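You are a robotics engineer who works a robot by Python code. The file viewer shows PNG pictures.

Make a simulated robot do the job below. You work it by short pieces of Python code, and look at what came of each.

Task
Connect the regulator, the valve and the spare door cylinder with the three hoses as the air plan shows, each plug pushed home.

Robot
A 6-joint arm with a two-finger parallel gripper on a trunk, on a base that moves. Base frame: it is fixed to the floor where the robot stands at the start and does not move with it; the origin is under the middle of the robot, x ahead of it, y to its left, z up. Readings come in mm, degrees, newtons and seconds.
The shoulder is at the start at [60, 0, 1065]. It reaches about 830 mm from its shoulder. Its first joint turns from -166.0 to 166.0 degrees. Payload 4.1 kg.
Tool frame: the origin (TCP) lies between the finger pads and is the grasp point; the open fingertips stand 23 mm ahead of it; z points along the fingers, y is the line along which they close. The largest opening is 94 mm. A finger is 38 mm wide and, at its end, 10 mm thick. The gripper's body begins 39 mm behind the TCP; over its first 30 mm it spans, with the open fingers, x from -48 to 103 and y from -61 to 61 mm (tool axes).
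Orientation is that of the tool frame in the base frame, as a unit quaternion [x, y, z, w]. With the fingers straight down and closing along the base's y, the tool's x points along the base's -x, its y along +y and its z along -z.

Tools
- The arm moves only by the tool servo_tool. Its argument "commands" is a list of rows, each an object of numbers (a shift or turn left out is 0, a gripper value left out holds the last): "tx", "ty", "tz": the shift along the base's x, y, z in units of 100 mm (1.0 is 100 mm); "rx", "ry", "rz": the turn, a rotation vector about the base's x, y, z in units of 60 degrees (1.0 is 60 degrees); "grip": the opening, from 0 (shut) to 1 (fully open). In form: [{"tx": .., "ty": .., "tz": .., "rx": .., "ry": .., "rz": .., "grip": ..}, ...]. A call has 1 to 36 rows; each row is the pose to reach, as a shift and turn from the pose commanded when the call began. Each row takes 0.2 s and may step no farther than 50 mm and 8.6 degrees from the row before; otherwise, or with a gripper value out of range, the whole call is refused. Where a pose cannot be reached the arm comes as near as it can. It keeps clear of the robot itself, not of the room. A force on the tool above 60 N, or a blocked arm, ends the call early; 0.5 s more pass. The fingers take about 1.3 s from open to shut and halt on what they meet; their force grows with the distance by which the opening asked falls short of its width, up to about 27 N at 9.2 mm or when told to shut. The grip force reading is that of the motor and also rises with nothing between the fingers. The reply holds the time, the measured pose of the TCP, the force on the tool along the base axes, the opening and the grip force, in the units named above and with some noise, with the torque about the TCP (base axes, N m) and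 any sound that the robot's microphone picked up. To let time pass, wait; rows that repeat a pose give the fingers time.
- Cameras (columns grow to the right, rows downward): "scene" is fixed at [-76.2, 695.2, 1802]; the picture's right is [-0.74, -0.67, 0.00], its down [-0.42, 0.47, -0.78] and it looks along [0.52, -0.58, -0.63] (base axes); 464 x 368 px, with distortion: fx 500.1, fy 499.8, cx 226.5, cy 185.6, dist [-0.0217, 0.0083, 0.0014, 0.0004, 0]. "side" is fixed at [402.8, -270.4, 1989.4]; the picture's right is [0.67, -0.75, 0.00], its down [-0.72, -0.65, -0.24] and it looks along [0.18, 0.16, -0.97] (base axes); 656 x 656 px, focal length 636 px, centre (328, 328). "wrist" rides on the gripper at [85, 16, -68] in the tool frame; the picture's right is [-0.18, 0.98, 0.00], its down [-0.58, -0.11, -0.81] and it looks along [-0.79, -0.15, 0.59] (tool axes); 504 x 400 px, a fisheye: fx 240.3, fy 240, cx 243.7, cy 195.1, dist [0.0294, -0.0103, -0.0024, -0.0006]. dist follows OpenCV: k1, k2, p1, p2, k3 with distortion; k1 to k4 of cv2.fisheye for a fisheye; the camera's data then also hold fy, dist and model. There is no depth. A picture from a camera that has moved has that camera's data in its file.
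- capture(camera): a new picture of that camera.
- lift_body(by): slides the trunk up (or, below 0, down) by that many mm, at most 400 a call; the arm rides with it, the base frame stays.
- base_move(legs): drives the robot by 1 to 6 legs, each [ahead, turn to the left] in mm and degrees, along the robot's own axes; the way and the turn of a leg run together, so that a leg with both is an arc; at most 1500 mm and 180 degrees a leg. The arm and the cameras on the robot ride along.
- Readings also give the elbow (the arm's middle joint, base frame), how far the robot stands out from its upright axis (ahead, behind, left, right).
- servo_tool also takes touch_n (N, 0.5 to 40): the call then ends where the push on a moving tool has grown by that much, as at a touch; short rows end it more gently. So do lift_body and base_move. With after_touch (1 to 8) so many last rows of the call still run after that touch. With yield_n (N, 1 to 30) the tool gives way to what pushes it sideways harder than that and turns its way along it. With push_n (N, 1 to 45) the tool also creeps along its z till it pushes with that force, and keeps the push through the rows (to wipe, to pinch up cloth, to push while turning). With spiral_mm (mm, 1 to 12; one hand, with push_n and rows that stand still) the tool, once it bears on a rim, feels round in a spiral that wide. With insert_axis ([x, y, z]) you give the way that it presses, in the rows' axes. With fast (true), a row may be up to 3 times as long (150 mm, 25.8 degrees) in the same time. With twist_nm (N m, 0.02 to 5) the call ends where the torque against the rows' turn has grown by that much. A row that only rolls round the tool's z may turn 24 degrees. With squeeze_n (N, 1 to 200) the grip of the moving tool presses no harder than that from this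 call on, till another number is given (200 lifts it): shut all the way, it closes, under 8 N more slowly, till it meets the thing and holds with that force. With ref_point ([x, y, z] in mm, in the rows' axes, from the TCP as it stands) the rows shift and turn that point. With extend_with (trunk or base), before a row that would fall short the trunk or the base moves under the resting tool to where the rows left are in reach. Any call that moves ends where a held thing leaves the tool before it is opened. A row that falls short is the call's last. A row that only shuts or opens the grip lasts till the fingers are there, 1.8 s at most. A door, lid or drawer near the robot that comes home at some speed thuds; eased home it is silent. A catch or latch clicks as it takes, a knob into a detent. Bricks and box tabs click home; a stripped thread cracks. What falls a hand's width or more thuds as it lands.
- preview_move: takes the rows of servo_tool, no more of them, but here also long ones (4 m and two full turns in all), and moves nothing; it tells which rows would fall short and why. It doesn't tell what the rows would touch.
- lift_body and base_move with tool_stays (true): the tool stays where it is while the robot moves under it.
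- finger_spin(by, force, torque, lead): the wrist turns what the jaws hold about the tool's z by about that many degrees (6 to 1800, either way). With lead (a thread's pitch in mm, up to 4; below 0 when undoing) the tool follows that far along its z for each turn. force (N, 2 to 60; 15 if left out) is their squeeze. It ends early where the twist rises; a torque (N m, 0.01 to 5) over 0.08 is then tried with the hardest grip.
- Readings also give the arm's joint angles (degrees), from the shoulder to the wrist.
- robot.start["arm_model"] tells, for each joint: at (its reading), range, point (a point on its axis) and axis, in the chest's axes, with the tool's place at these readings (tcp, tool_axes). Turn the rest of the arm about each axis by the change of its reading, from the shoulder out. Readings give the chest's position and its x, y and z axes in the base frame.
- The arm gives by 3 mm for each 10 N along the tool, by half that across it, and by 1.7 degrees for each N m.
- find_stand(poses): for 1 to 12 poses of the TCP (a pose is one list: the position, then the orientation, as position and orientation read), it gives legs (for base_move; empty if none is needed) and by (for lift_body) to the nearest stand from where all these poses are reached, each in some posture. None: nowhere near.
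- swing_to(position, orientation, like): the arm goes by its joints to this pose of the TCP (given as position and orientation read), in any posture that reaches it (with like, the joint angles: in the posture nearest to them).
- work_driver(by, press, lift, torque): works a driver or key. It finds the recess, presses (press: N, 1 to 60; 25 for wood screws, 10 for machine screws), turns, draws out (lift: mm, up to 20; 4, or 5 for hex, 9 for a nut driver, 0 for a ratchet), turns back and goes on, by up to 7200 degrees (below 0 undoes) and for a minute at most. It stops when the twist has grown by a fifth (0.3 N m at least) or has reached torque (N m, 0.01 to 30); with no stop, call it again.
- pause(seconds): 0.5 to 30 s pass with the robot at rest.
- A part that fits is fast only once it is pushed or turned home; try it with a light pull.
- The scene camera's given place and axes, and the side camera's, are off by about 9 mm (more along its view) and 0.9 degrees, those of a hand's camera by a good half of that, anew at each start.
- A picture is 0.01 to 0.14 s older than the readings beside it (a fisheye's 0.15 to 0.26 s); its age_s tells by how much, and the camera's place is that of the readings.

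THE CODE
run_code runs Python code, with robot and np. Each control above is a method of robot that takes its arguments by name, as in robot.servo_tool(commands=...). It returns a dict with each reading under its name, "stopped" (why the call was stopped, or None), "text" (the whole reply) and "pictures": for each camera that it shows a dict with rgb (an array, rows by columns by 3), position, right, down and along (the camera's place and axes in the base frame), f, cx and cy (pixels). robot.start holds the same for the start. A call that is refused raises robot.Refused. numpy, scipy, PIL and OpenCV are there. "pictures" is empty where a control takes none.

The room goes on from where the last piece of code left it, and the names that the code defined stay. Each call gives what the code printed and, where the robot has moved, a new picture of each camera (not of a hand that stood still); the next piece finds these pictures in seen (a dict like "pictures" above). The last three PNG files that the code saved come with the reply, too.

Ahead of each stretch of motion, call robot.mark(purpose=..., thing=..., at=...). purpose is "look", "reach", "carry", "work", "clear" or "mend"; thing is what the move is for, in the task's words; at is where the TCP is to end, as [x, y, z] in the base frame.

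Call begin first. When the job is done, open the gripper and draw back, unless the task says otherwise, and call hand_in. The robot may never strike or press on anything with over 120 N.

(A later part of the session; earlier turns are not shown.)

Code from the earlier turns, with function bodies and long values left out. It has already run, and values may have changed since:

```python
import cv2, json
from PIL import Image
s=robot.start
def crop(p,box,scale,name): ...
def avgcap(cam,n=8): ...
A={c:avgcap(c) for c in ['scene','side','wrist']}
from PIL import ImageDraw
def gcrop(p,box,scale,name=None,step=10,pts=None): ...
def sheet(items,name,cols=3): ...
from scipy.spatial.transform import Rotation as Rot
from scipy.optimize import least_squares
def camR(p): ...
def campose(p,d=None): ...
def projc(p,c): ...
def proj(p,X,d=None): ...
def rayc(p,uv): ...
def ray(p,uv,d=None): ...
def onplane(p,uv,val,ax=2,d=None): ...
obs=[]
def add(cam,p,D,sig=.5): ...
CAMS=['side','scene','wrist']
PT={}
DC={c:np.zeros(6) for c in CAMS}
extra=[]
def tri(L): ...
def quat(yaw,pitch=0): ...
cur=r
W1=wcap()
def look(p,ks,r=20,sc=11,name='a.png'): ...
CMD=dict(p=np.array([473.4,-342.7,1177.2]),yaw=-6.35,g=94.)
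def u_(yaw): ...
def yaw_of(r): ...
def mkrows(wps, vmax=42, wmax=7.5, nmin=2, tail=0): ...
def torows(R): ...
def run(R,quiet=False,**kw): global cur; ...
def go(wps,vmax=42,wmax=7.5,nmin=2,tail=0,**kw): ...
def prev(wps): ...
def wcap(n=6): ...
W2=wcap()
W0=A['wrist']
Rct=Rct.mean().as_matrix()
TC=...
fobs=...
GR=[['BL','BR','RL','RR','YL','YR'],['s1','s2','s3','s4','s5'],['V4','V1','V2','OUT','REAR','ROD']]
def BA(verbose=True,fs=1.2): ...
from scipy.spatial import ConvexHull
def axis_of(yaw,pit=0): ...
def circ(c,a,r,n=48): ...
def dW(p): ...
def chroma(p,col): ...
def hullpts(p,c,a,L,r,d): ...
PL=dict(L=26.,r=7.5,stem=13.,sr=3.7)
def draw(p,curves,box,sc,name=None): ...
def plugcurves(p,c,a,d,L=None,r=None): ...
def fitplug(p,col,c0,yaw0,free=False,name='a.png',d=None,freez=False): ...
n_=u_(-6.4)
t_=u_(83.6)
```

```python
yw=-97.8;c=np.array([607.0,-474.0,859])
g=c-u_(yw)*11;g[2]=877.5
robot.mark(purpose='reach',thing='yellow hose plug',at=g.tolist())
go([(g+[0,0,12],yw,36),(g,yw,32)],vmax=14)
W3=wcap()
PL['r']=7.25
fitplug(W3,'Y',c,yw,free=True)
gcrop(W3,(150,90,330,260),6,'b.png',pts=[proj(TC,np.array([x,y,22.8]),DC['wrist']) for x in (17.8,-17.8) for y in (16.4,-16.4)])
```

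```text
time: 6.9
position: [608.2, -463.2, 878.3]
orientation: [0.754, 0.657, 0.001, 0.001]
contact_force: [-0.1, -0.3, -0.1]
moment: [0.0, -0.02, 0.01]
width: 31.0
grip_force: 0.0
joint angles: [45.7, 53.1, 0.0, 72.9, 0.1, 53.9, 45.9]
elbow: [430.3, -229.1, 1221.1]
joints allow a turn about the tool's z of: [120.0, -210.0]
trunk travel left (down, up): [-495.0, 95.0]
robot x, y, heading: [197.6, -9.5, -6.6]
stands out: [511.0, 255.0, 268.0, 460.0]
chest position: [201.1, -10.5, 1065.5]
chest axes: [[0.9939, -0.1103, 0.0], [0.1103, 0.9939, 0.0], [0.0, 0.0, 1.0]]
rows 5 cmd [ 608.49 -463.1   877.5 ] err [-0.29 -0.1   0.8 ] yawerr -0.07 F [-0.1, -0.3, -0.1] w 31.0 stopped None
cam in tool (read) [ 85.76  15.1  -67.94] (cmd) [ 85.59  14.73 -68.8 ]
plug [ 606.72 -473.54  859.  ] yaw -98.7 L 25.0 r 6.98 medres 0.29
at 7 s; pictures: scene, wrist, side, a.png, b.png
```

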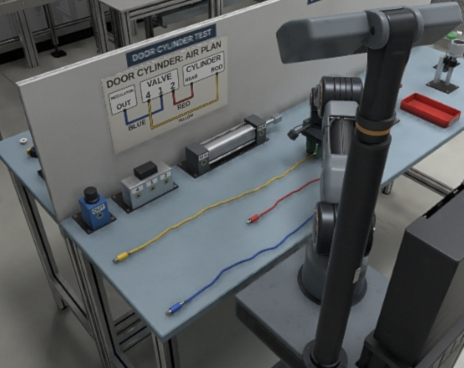

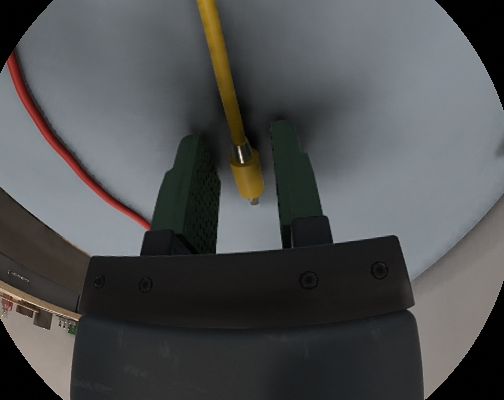

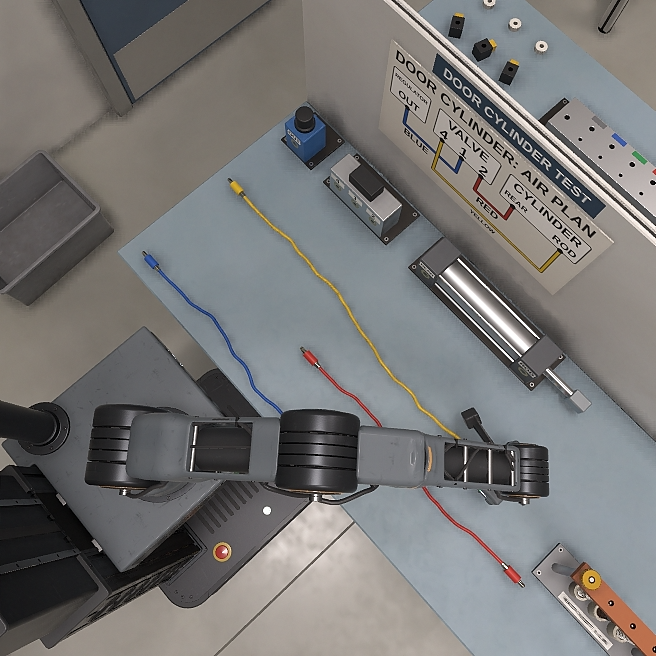

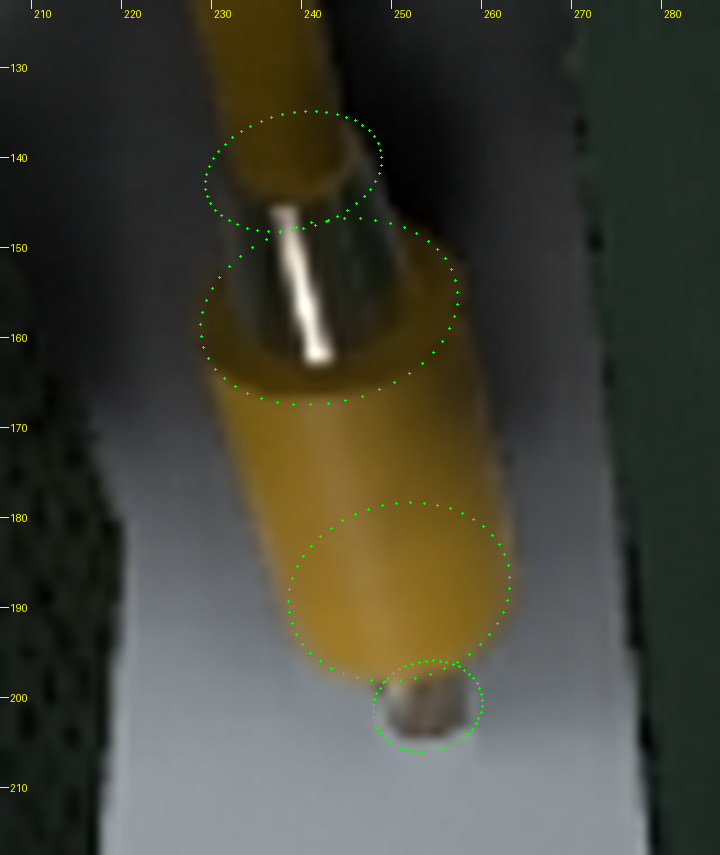

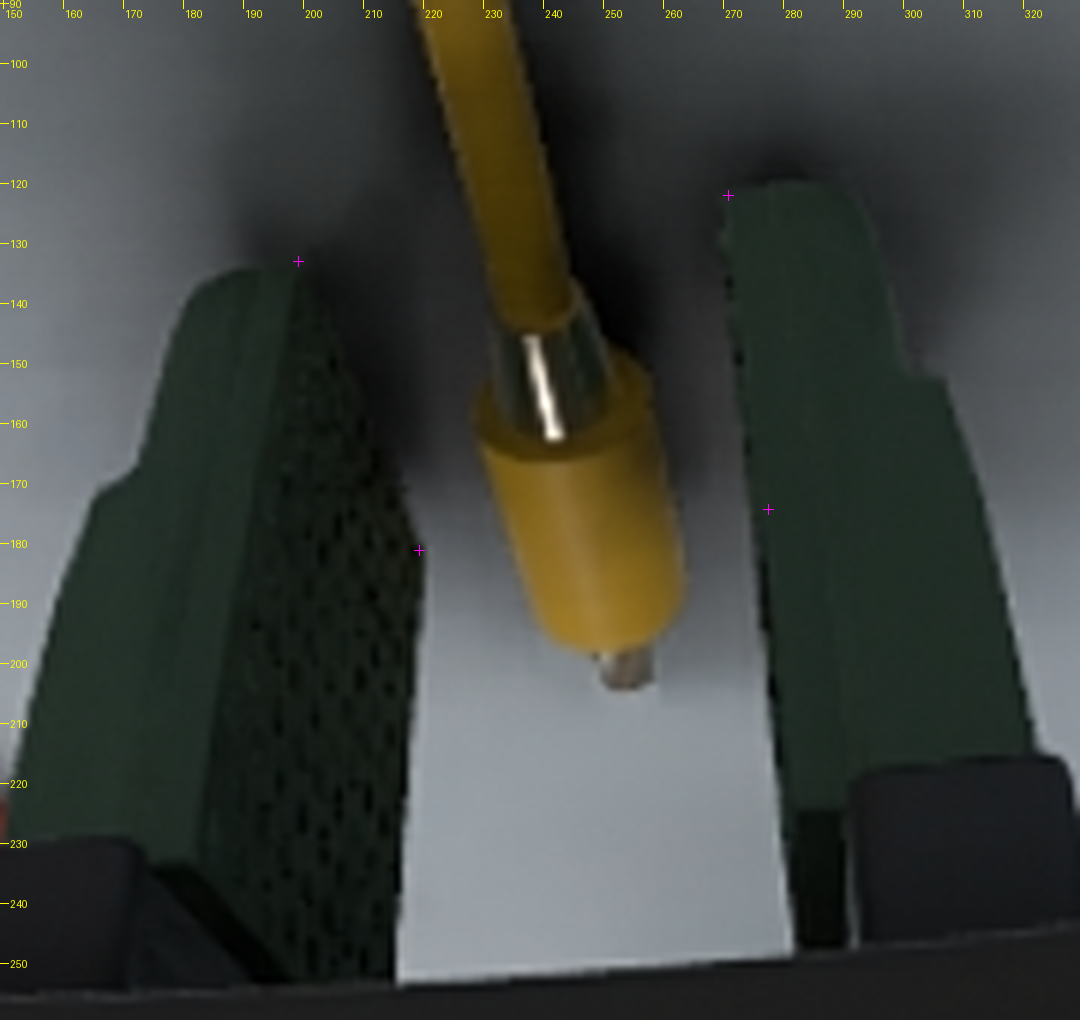

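```python
g=np.array([608.4,-463.0,875.7])
run([[*g,yw,20],[*g,yw,0]])
W4=wcap()
PL.update(r=7.05,L=25.6,stem=12,sr=3.3)
def inhand(p,col,name='a.png',z=17.3,freez=False):
    # plug in a hand-fixed frame: x ahead (plug axis), y left, z up
    M=np.diag([-1.,1,-1]);q=dict(TC,rgb=p['rgb'])
    for k in('position','right','down','along'): q[k]=M@TC[k]
    return fitplug(q,col,np.array([11.,0,-z]),0,name=name,d=DC['wrist'],freez=freez)
inhand(W4,'Y')
gcrop(W4,(150,90,330,260),6,'b.png')
```

```text
time: 7.6
position: [608.6, -463.6, 875.9]
orientation: [0.754, 0.657, 0.001, 0.001]
contact_force: [0.6, -0.1, 0.4]
moment: [0.02, 0.01, -0.02]
width: 13.8
grip_force: 26.8
joint angles: [45.7, 53.3, 0.0, 72.9, 0.1, 53.7, 45.9]
elbow: [428.3, -233.1, 1224.3]
joints allow a turn about the tool's z of: [120.0, -210.0]
trunk travel left (down, up): [-495.0, 95.0]
robot x, y, heading: [197.6, -9.5, -6.6]
stands out: [511.0, 255.0, 268.0, 460.0]
chest position: [201.0, -10.5, 1065.5]
chest axes: [[0.9939, -0.1103, 0.0], [0.1103, 0.9939, 0.0], [0.0, 0.0, 1.0]]
rows 2 cmd [ 608.4 -463.   875.7] err [ 0.2 -0.6  0.2] yawerr -0.07 F [0.6, -0.1, 0.4] w 13.8 stopped None
cam in tool (read) [ 86.24  14.22 -68.04] (cmd) [ 85.65  14.41 -68.3 ]
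plug [ 16.36  -4.48 -17.3 ] yaw -7.3 L 25.6 r 7.05 medres 2.60
at 8 s; pictures: scene, wrist, side, a.png, b.png
```

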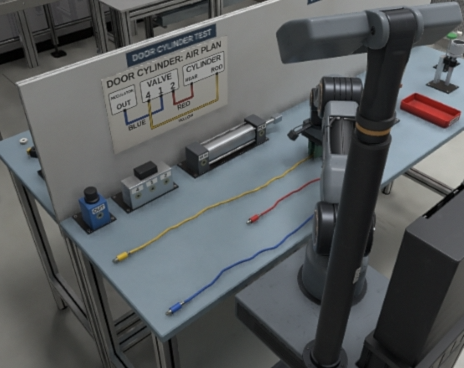

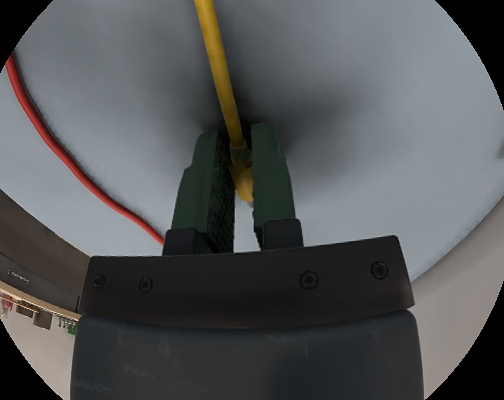

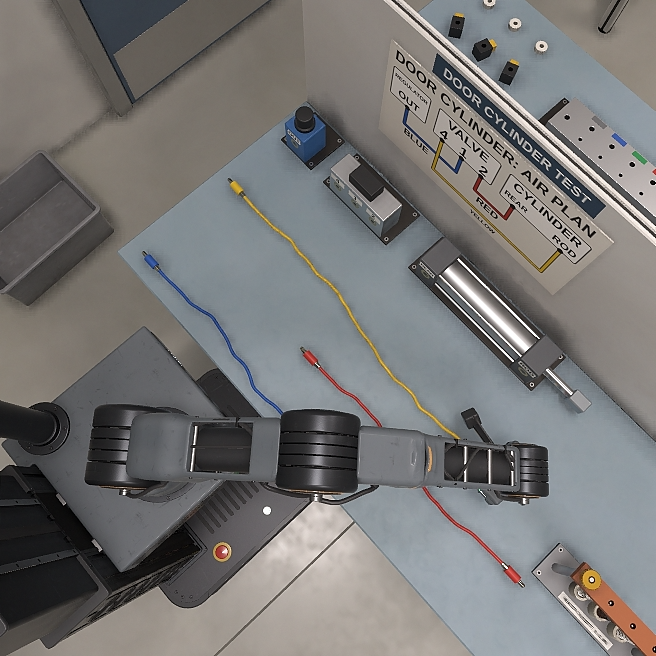

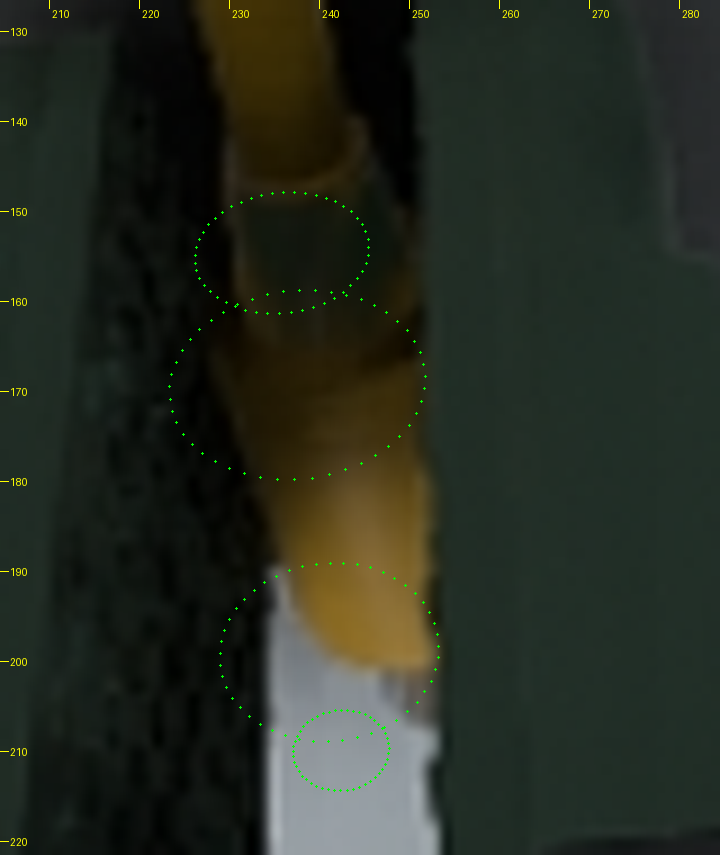

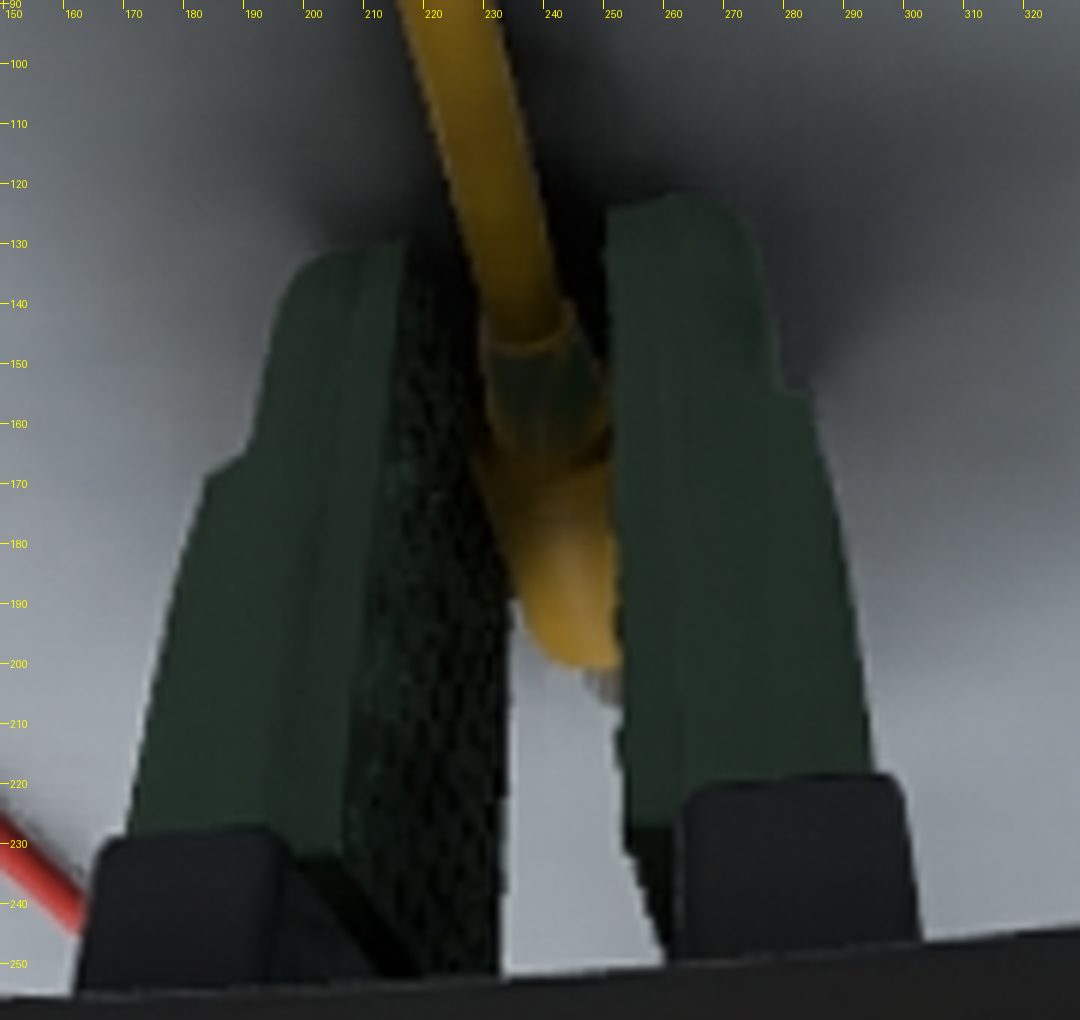

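```python
HY=-6.4;Z=np.array([0,0,1.])
TIP=35.6;DZ=16.8
def prepose(k,gap=24,side=7): return PT[k]-n_*(TIP+gap)+t_*side+Z*DZ
pp=prepose('ROD');p0=CMD['p'].copy()
wps=[(p0+[8,6,28],-92,0),(pp-n_*35+Z*6,-22,0),(pp,HY,0)]
prev(wps)
robot.mark(purpose='carry',thing='yellow hose plug to cylinder ROD port',at=pp.tolist())
go(wps,vmax=30,wmax=7)
W5=wcap()
def handview(p):
    M=np.diag([-1.,1,-1]);q=dict(TC,rgb=p['rgb'])
    for k in('position','right','down','along'): q[k]=M@TC[k]
    return q
def showport(p,k,name='a.png',xh=10.8,zh=17.):
    cs=plugcurves(handview(p),np.array([xh,0,-zh]),np.array([1.,0,0]),DC['wrist'])+[proj(p,circ(PT[k],n_,r,24),dW(p)) for r in (4,10)]
    print('pred',proj(p,PT[k],dW(p)))
    q=dict(p,rgb=(255*(p['rgb']/255.)**.6).astype(np.uint8))
    a=draw(q,cs,(215,130,280,255),8);b=draw(q,[],(215,130,280,255),8)
    S=Image.new('RGB',(a.width*2,a.height));S.paste(a,(0,0));S.paste(b,(a.width,0));S.save(name)
showport(W5,'ROD')
gcrop(W5,(100,110,440,270),4,'b.png',pts=[proj(W5,PT[k],dW(W5)) for k in PT])
```

```text
every row is in reach
time: 11.1
position: [718.2, -379.7, 912.7]
orientation: [0.056, 0.998, 0.0, 0.0]
contact_force: [-0.6, 0.7, 0.4]
moment: [0.0, -0.02, -0.01]
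width: 13.8
grip_force: 27.4
joint angles: [31.9, 53.7, 0.0, 65.4, 0.0, 60.9, -31.9]
elbow: [472.9, -186.6, 1220.7]
joints allow a turn about the tool's z of: [200.0, -140.0]
trunk travel left (down, up): [-495.0, 95.0]
robot x, y, heading: [197.6, -9.5, -6.6]
stands out: [610.0, 255.0, 268.0, 361.0]
chest position: [201.0, -10.5, 1065.5]
chest axes: [[0.9939, -0.1103, 0.0], [0.1103, 0.9939, 0.0], [0.0, 0.0, 1.0]]
rows 15 cmd [ 719.9  -379.59  912.45] err [-1.7  -0.11  0.25] yawerr -0.02 F [-0.6, 0.7, 0.4] w 13.8 stopped None
cam in tool (read) [ 86.27  15.45 -68.2 ] (cmd) [ 87.94  15.18 -68.45]
pred [249.77 225.6 ]
at 11 s; pictures: scene, wrist, side, a.png, b.png
```

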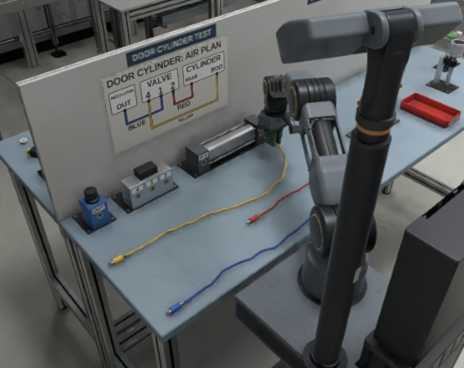

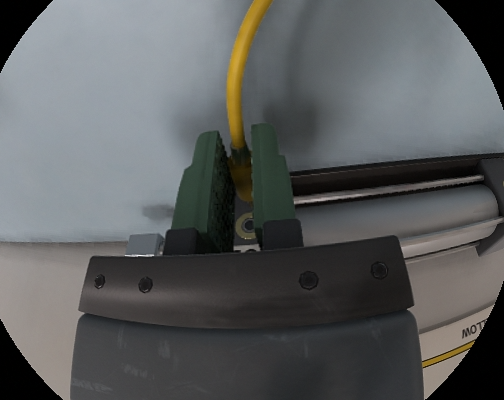

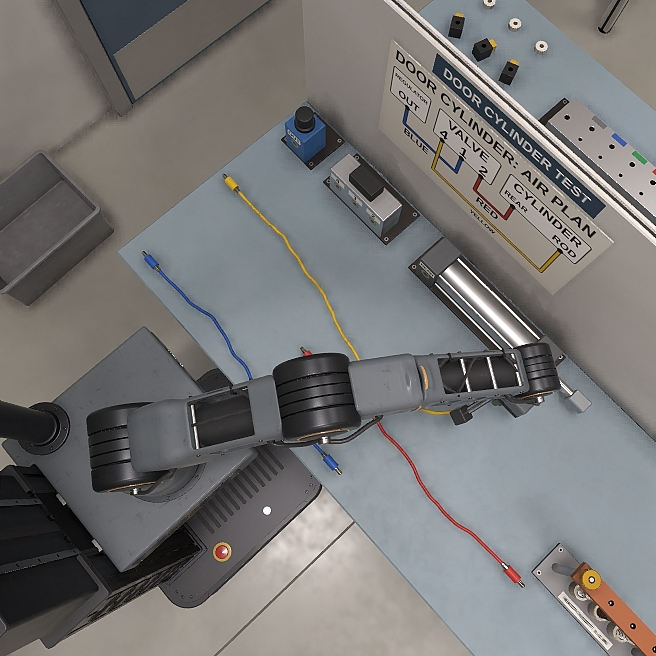

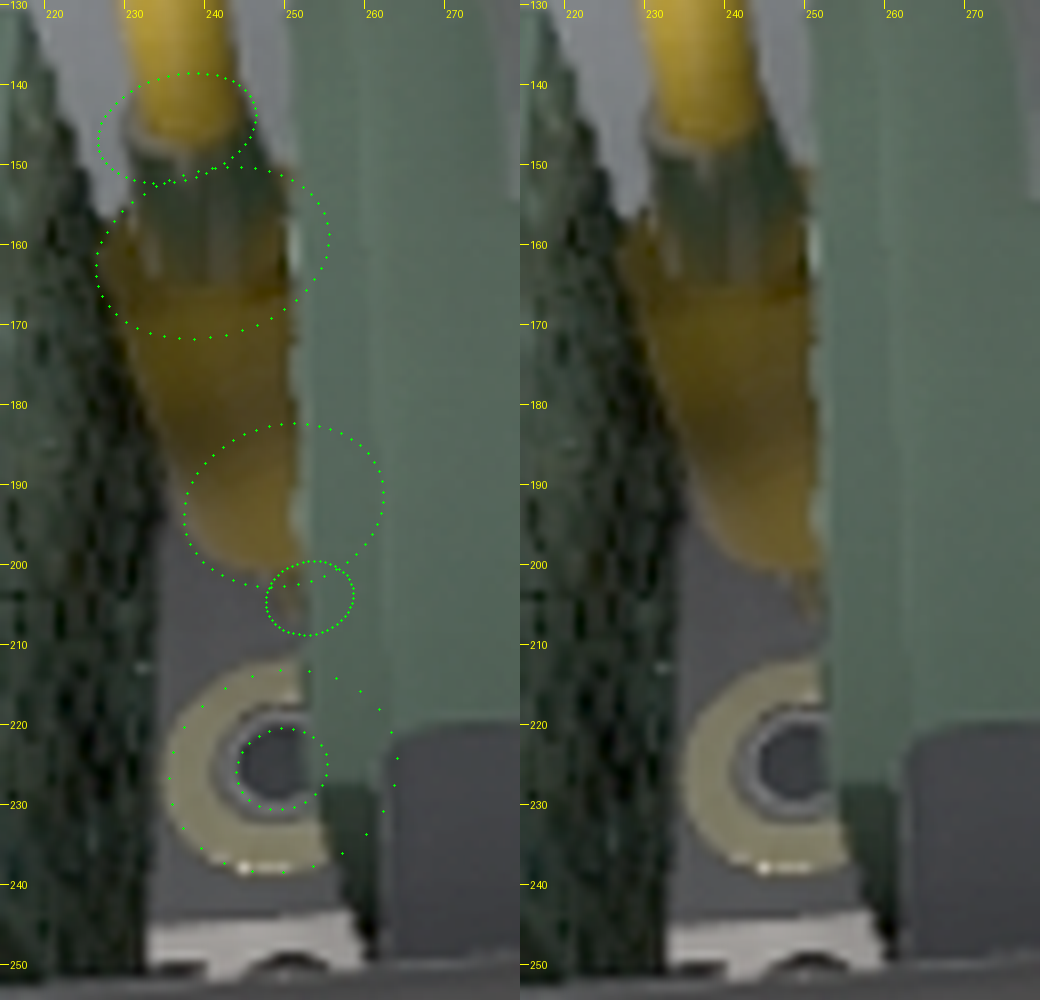

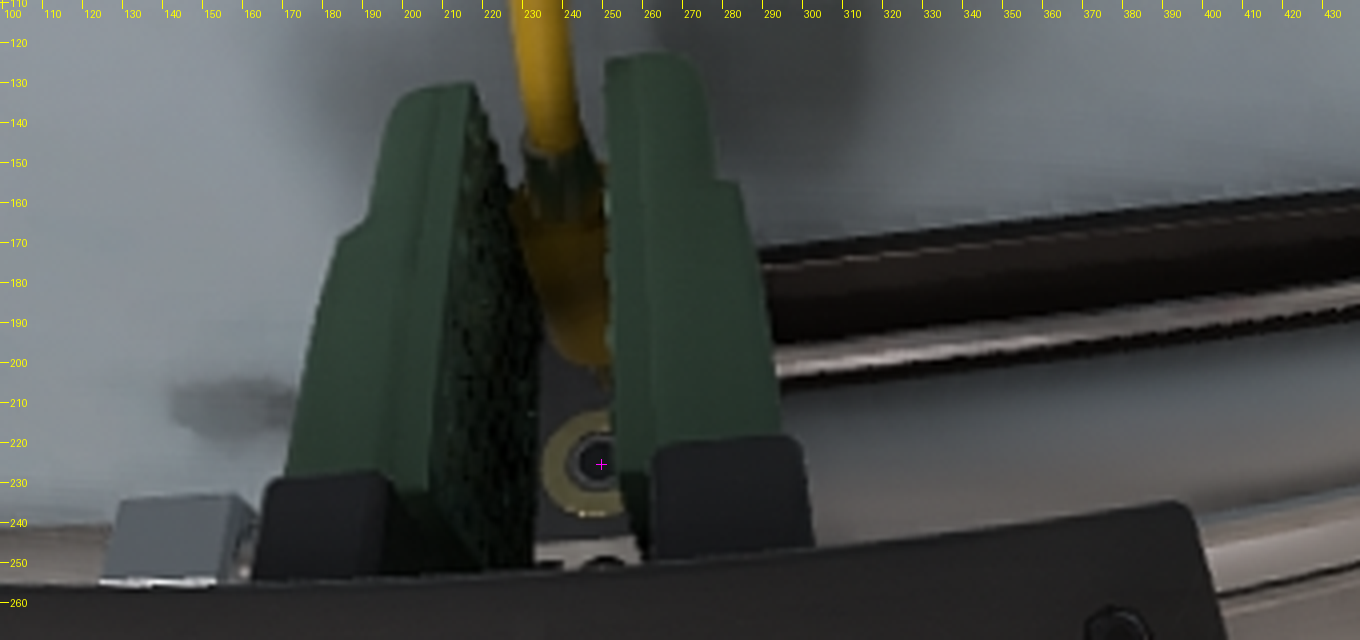

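```python
hv=handview(W5);print('port in hand',onplane(hv,(249.3,225.0),62,0,DC['wrist']))
add('wrist',W5,dict(ROD=(249.3,225.0)))
def depth(k,r=None):
    r=r or cur; d=np.array(r['position'])-PT[k];F=np.array(r['contact_force'])
    print('tip depth %.1f side %.1f up %.1f | Fn %.1f Ft %.1f Fz %.1f'%(d@n_+TIP,d@t_,d[2],F@n_,F@t_,F[2]),'M',r['moment'])
p0=CMD['p'].copy()
R=[[*(p0+n_*a+t_*b),HY,0] for a,b in [(4,-2),(8,-4.3),(12.5,-5.8),(17,-6.4),(21,-6.4),(24,-6.4)]+[(a,-6.4) for a in np.arange(26,39.6,1.5)]]
robot.mark(purpose='work',thing='yellow hose plug into cylinder ROD port',at=[float(a) for a in R[-1][:3]])
run(R,touch_n=6);depth('ROD')
W6=wcap();showport(W6,'ROD',xh=10,zh=17.6)
```

```text
port in hand [ 62.    -6.83 -17.95]
time: 13.3
position: [744.3, -390.4, 913.8]
orientation: [0.056, 0.998, -0.001, 0.002]
contact_force: [1.4, -0.3, 2.4]
moment: [-0.07, -0.13, 0.01]
width: 13.8
grip_force: 26.8
joint angles: [31.2, 59.4, 0.0, 54.4, 0.1, 66.0, -31.3]
elbow: [490.0, -192.8, 1193.6]
joints allow a turn about the tool's z of: [200.0, -140.0]
trunk travel left (down, up): [-496.0, 94.0]
robot x, y, heading: [197.7, -9.5, -6.6]
stands out: [633.0, 255.0, 268.0, 368.0]
chest position: [201.0, -10.4, 1065.5]
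chest axes: [[0.9939, -0.1101, 0.0001], [0.1101, 0.9939, -0.0001], [-0.0001, 0.0001, 1.0]]
stopped in row 9: the force on the tool changed by as much as was asked; the commanded pose now lies on the row's line, as far along as the tool got
rows 16 cmd [ 758.44 -390.35  912.45] err [-14.14  -0.05   1.35] yawerr -0.02 F [1.4, -0.3, 2.4] w 13.8 stopped stopped in row 9: the force on the tool changed by as much as was asked; the commanded pose now lies on the row's line, as far along as the tool got
tip depth 1.5 side -1.0 up 18.2 | Fn 1.4 Ft -0.1 Fz 2.4 M [-0.07, -0.13, 0.01]
cam in tool (read) [ 87.2   17.1  -68.49] (cmd) [101.52  15.63 -69.45]
pred [252.88 202.06]
at 13 s; pictures: scene, wrist, side, a.png
```

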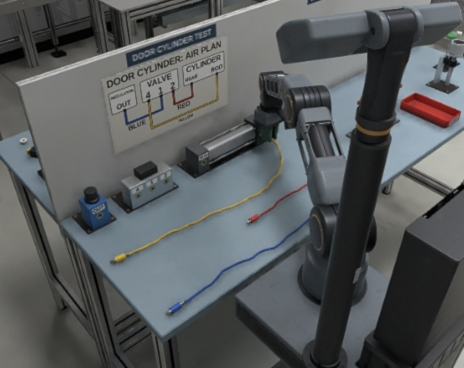

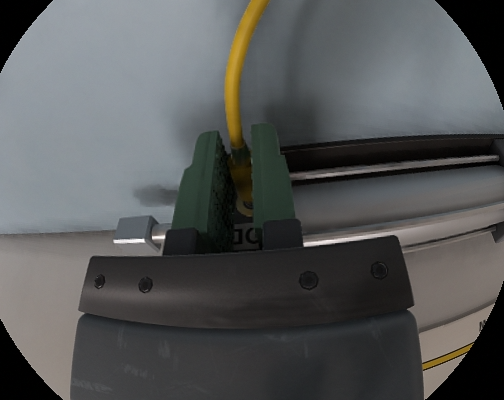

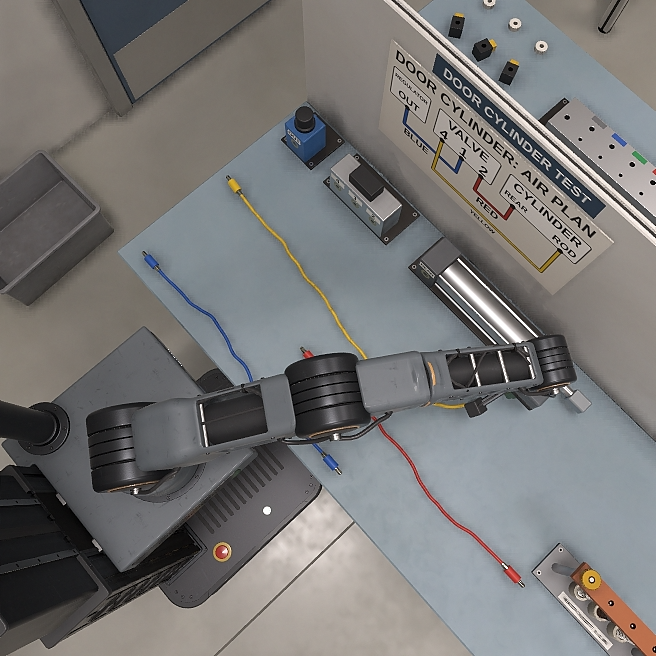

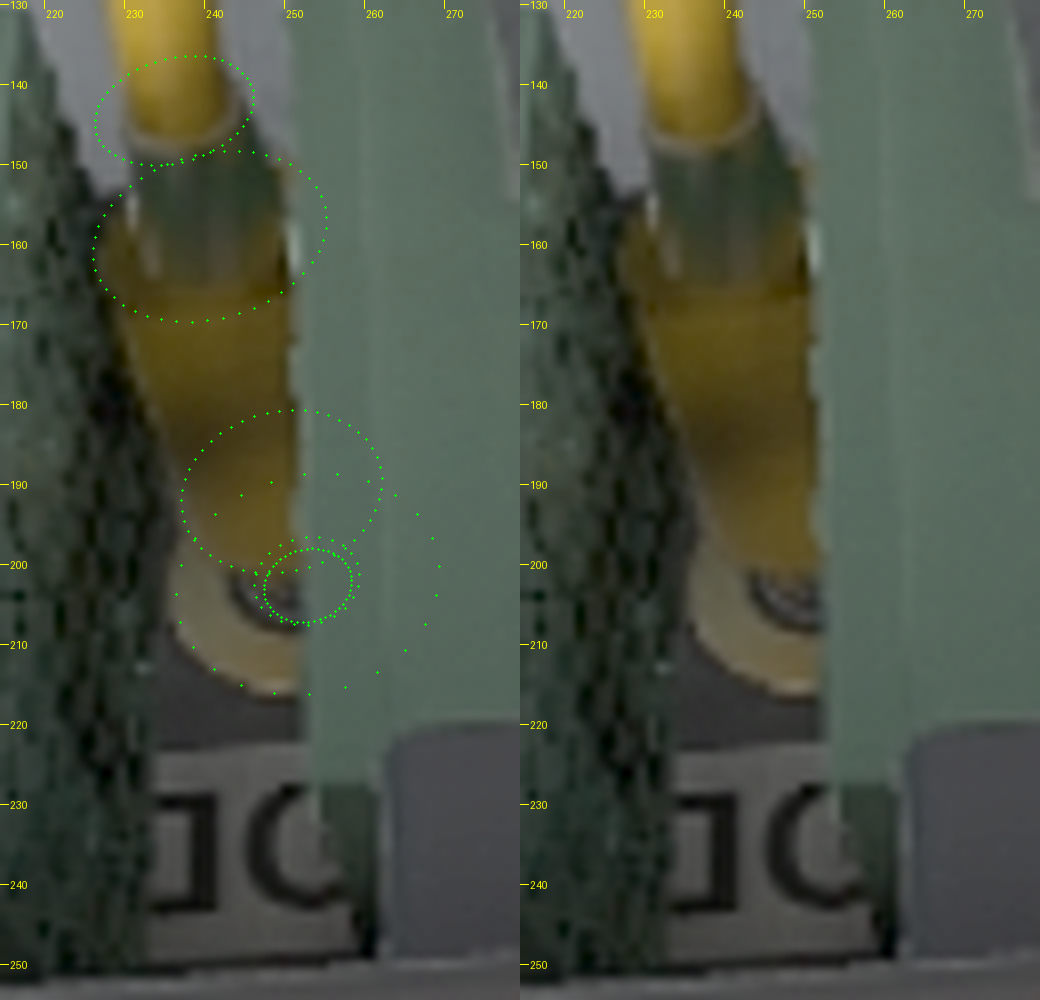

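```python
def resync(bias=0.):
    # after a touch stop the command lies on the row's line, as far along as the tool got
    CMD['p']=CMD['p']+n_*((np.array(cur['position'])-CMD['p'])@n_+bias)
resync()
p0=CMD['p'].copy()
R=[[*(p0+n_*a-t_*.3+Z*1.3),HY,0] for a in np.arange(0.3,14,1.2)]
robot.mark(purpose='work',thing='yellow hose plug into cylinder ROD port',at=[float(a) for a in R[-1][:3]])
run(R,touch_n=16);depth('ROD')
if cur['stopped']: resync()
W7=wcap();showport(W7,'ROD',xh=10,zh=17.6)
```

```text
time: 16.2
position: [752.5, -390.4, 915.4]
orientation: [0.056, 0.998, 0.001, -0.003]
contact_force: [-10.2, 1.5, 2.4]
moment: [0.02, 0.09, -0.02]
width: 13.8
grip_force: 27.3
joint angles: [30.7, 62.3, 0.0, 48.8, -0.2, 69.2, -30.4]
elbow: [494.1, -192.2, 1178.1]
joints allow a turn about the tool's z of: [200.0, -140.0]
trunk travel left (down, up): [-496.0, 94.0]
robot x, y, heading: [197.6, -9.5, -6.6]
stands out: [644.0, 255.0, 268.0, 367.0]
chest position: [199.2, -10.9, 1065.2]
chest axes: [[0.9939, -0.1104, 0.0011], [0.1104, 0.9939, -0.0001], [-0.001, 0.0002, 1.0]]
rows 12 cmd [ 757.86 -390.59  913.75] err [-5.36  0.19  1.65] yawerr -0.02 F [-10.2, 1.5, 2.4] w 13.8 stopped None
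tip depth 9.6 side -0.1 up 19.8 | Fn -10.3 Ft 0.4 Fz 2.4 M [0.02, 0.09, -0.02]
cam in tool (read) [ 85.43  16.1  -66.45] (cmd) [ 90.37  15.61 -68.65]
pred [251.04 193.76]
at 16 s; pictures: scene, wrist, side, a.png
```

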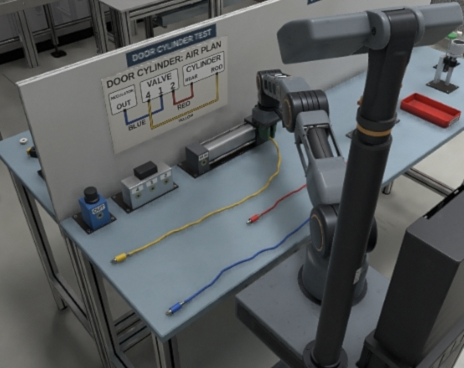

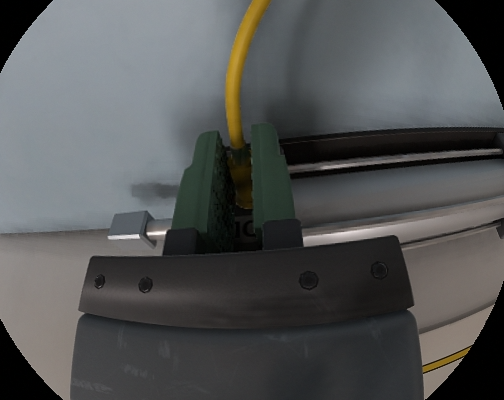

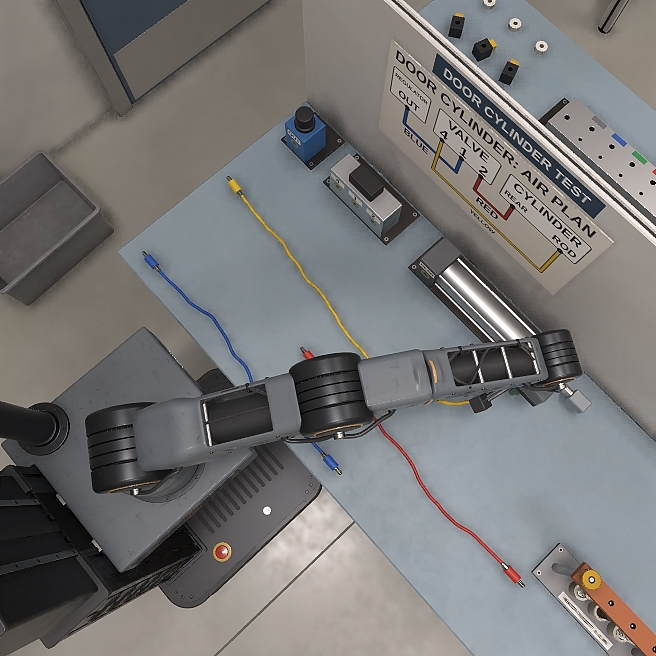

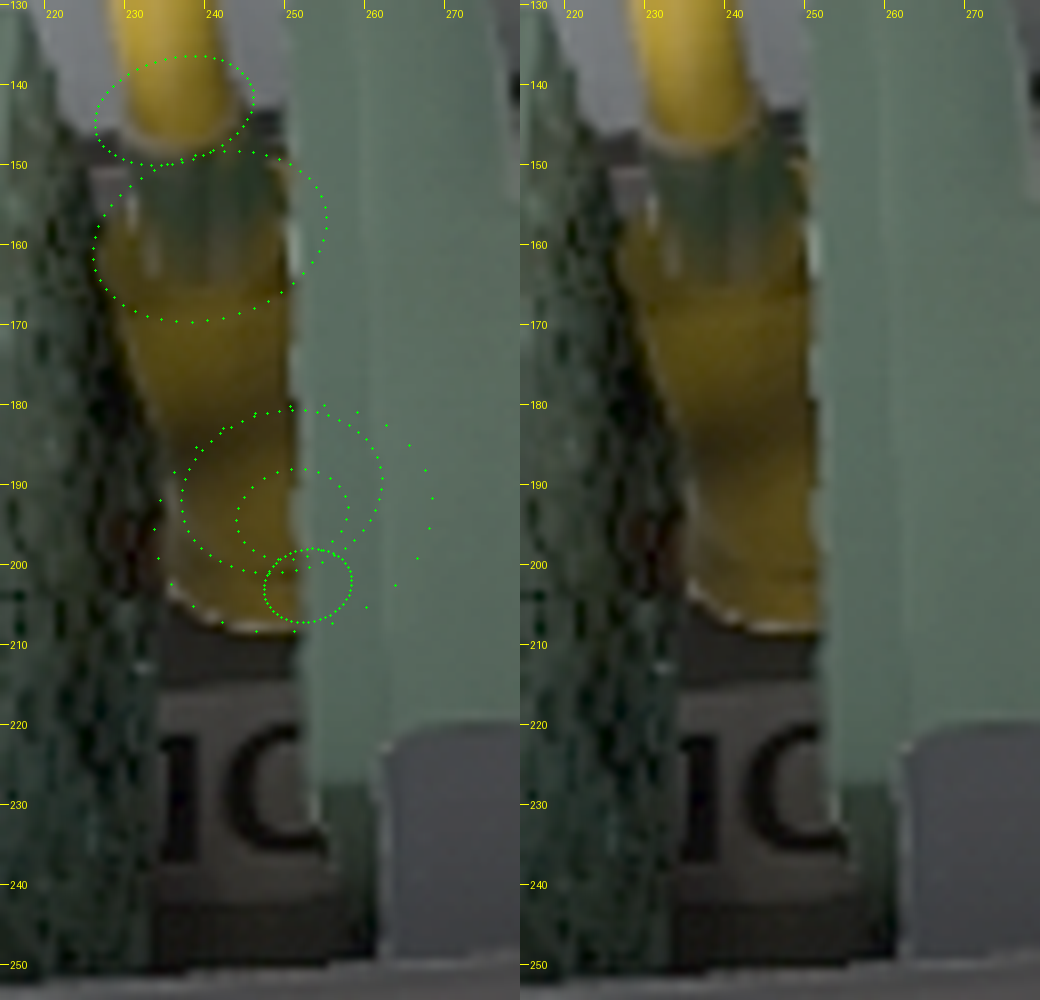

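```python
p0=CMD['p'].copy()
R=[[*(p0+n_*a+Z*.5),HY,0] for a in np.arange(1.,8.1,1.)];R+=[R[-1]]*2
run(R,touch_n=18);depth('ROD')
W8=wcap();showport(W8,'ROD',xh=10,zh=17.6)
```

```text
time: 18.4
position: [754.9, -391.7, 914.1]
orientation: [0.056, 0.998, 0.004, -0.009]
contact_force: [-25.1, 5.9, 2.2]
mean force: [-25.83, 6.47, 2.11]
moment: [0.08, 0.31, 0.06]
width: 13.7
grip_force: 27.0
joint angles: [30.5, 64.1, 0.0, 45.7, -0.4, 71.5, -30.3]
elbow: [494.7, -197.6, 1167.3]
joints allow a turn about the tool's z of: [200.0, -140.0]
trunk travel left (down, up): [-496.0, 94.0]
robot x, y, heading: [197.5, -9.5, -6.7]
stands out: [649.0, 255.0, 268.0, 368.0]
chest position: [198.3, -10.4, 1064.9]
chest axes: [[0.9938, -0.1107, 0.0024], [0.1107, 0.9938, -0.0003], [-0.0023, 0.0006, 1.0]]
heard: snap
rows 10 cmd [ 765.81 -391.48  914.25] err [-10.91  -0.22  -0.15] yawerr -0.02 F [-25.1, 5.9, 2.2] w 13.7 stopped None
tip depth 12.1 side -1.1 up 18.5 | Fn -25.6 Ft 3.1 Fz 2.2 M [0.08, 0.31, 0.06]
cam in tool (read) [ 86.65  16.93 -68.  ] (cmd) [ 96.19  15.05 -69.55]
pred [250.65 192.94]
at 18 s; pictures: scene, wrist, side, a.png
```

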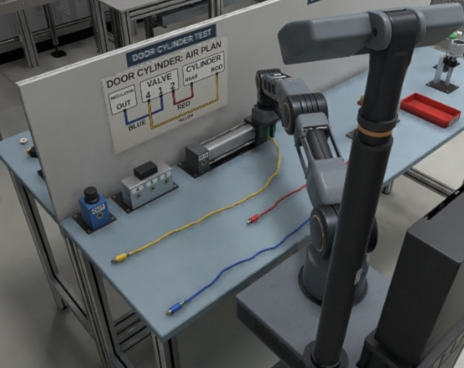

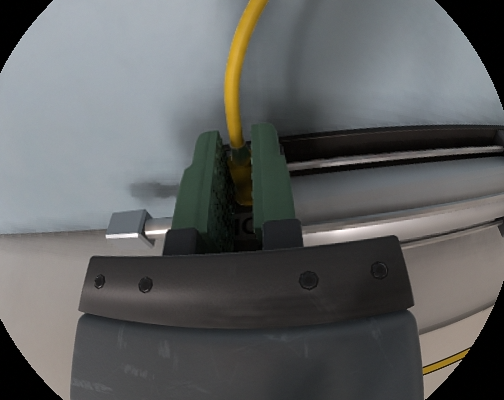

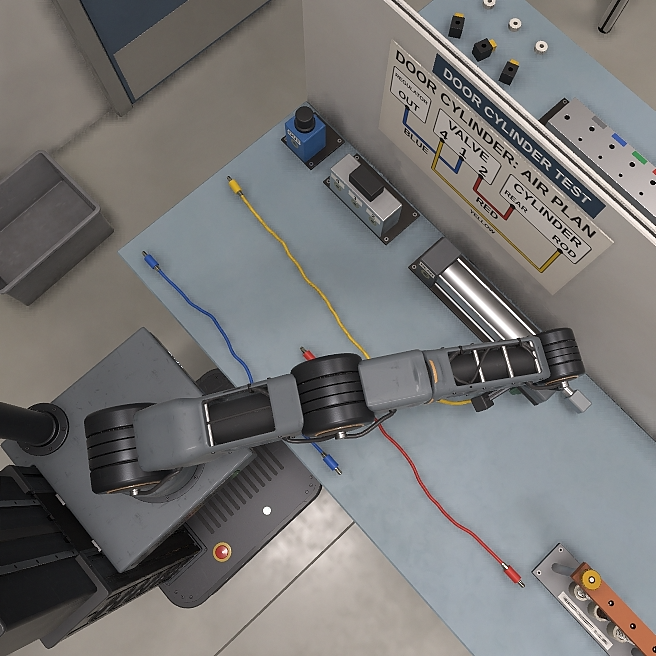

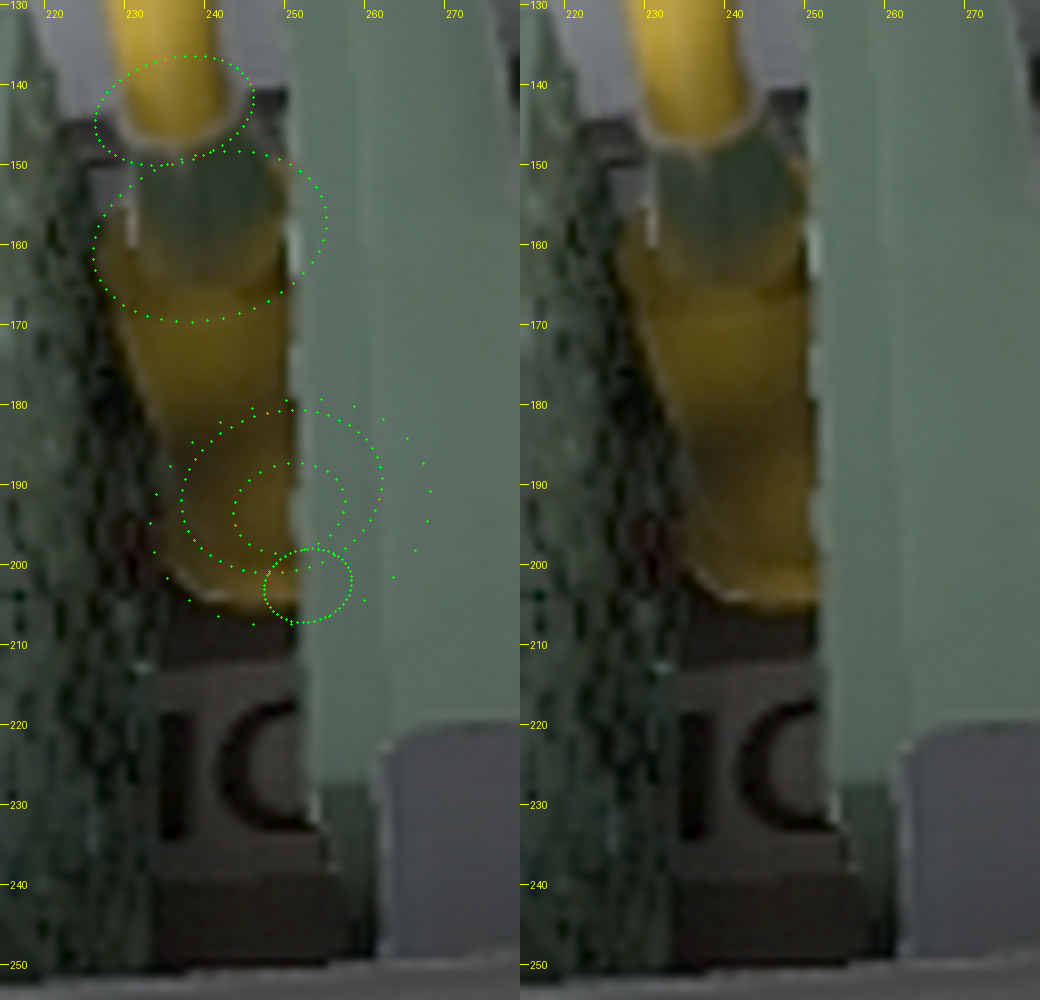

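```python
p0=CMD['p'].copy()
R=[[*(p0-n_*a),HY,0] for a in (3,6.5,9.5,11,12,12,12)]
robot.mark(purpose='work',thing='light pull on yellow plug in ROD port',at=[float(a) for a in R[-1][:3]])
run(R);depth('ROD')
W9=wcap();showport(W9,'ROD',xh=10,zh=17.6)
```

```text
time: 19.9
position: [754.7, -391.2, 914.7]
orientation: [0.055, 0.998, 0.0, 0.0]
contact_force: [6.4, -0.4, -2.1]
mean force: [5.75, -0.56, -1.55]
moment: [-0.02, -0.02, -0.02]
width: 13.7
grip_force: 27.1
joint angles: [30.8, 61.7, 0.0, 49.8, 0.0, 68.3, -30.8]
elbow: [492.8, -192.8, 1180.6]
joints allow a turn about the tool's z of: [200.0, -140.0]
trunk travel left (down, up): [-496.0, 94.0]
robot x, y, heading: [197.7, -9.5, -6.6]
stands out: [643.0, 255.0, 268.0, 368.0]
chest position: [201.0, -10.7, 1065.6]
chest axes: [[0.994, -0.1093, -0.0007], [0.1093, 0.994, 0.0001], [0.0007, -0.0001, 1.0]]
rows 7 cmd [ 753.89 -390.14  914.25] err [ 0.81 -1.06  0.45] yawerr 0.09 F [6.4, -0.4, -2.1] w 13.7 stopped None
tip depth 11.9 side -0.7 up 19.1 | Fn 6.4 Ft 0.3 Fz -2.1 M [-0.02, -0.02, -0.02]
cam in tool (read) [ 85.88  16.06 -67.6 ] (cmd) [ 84.99  14.96 -68.05]
pred [250.89 189.75]
at 20 s; pictures: scene, wrist, side, a.png
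```

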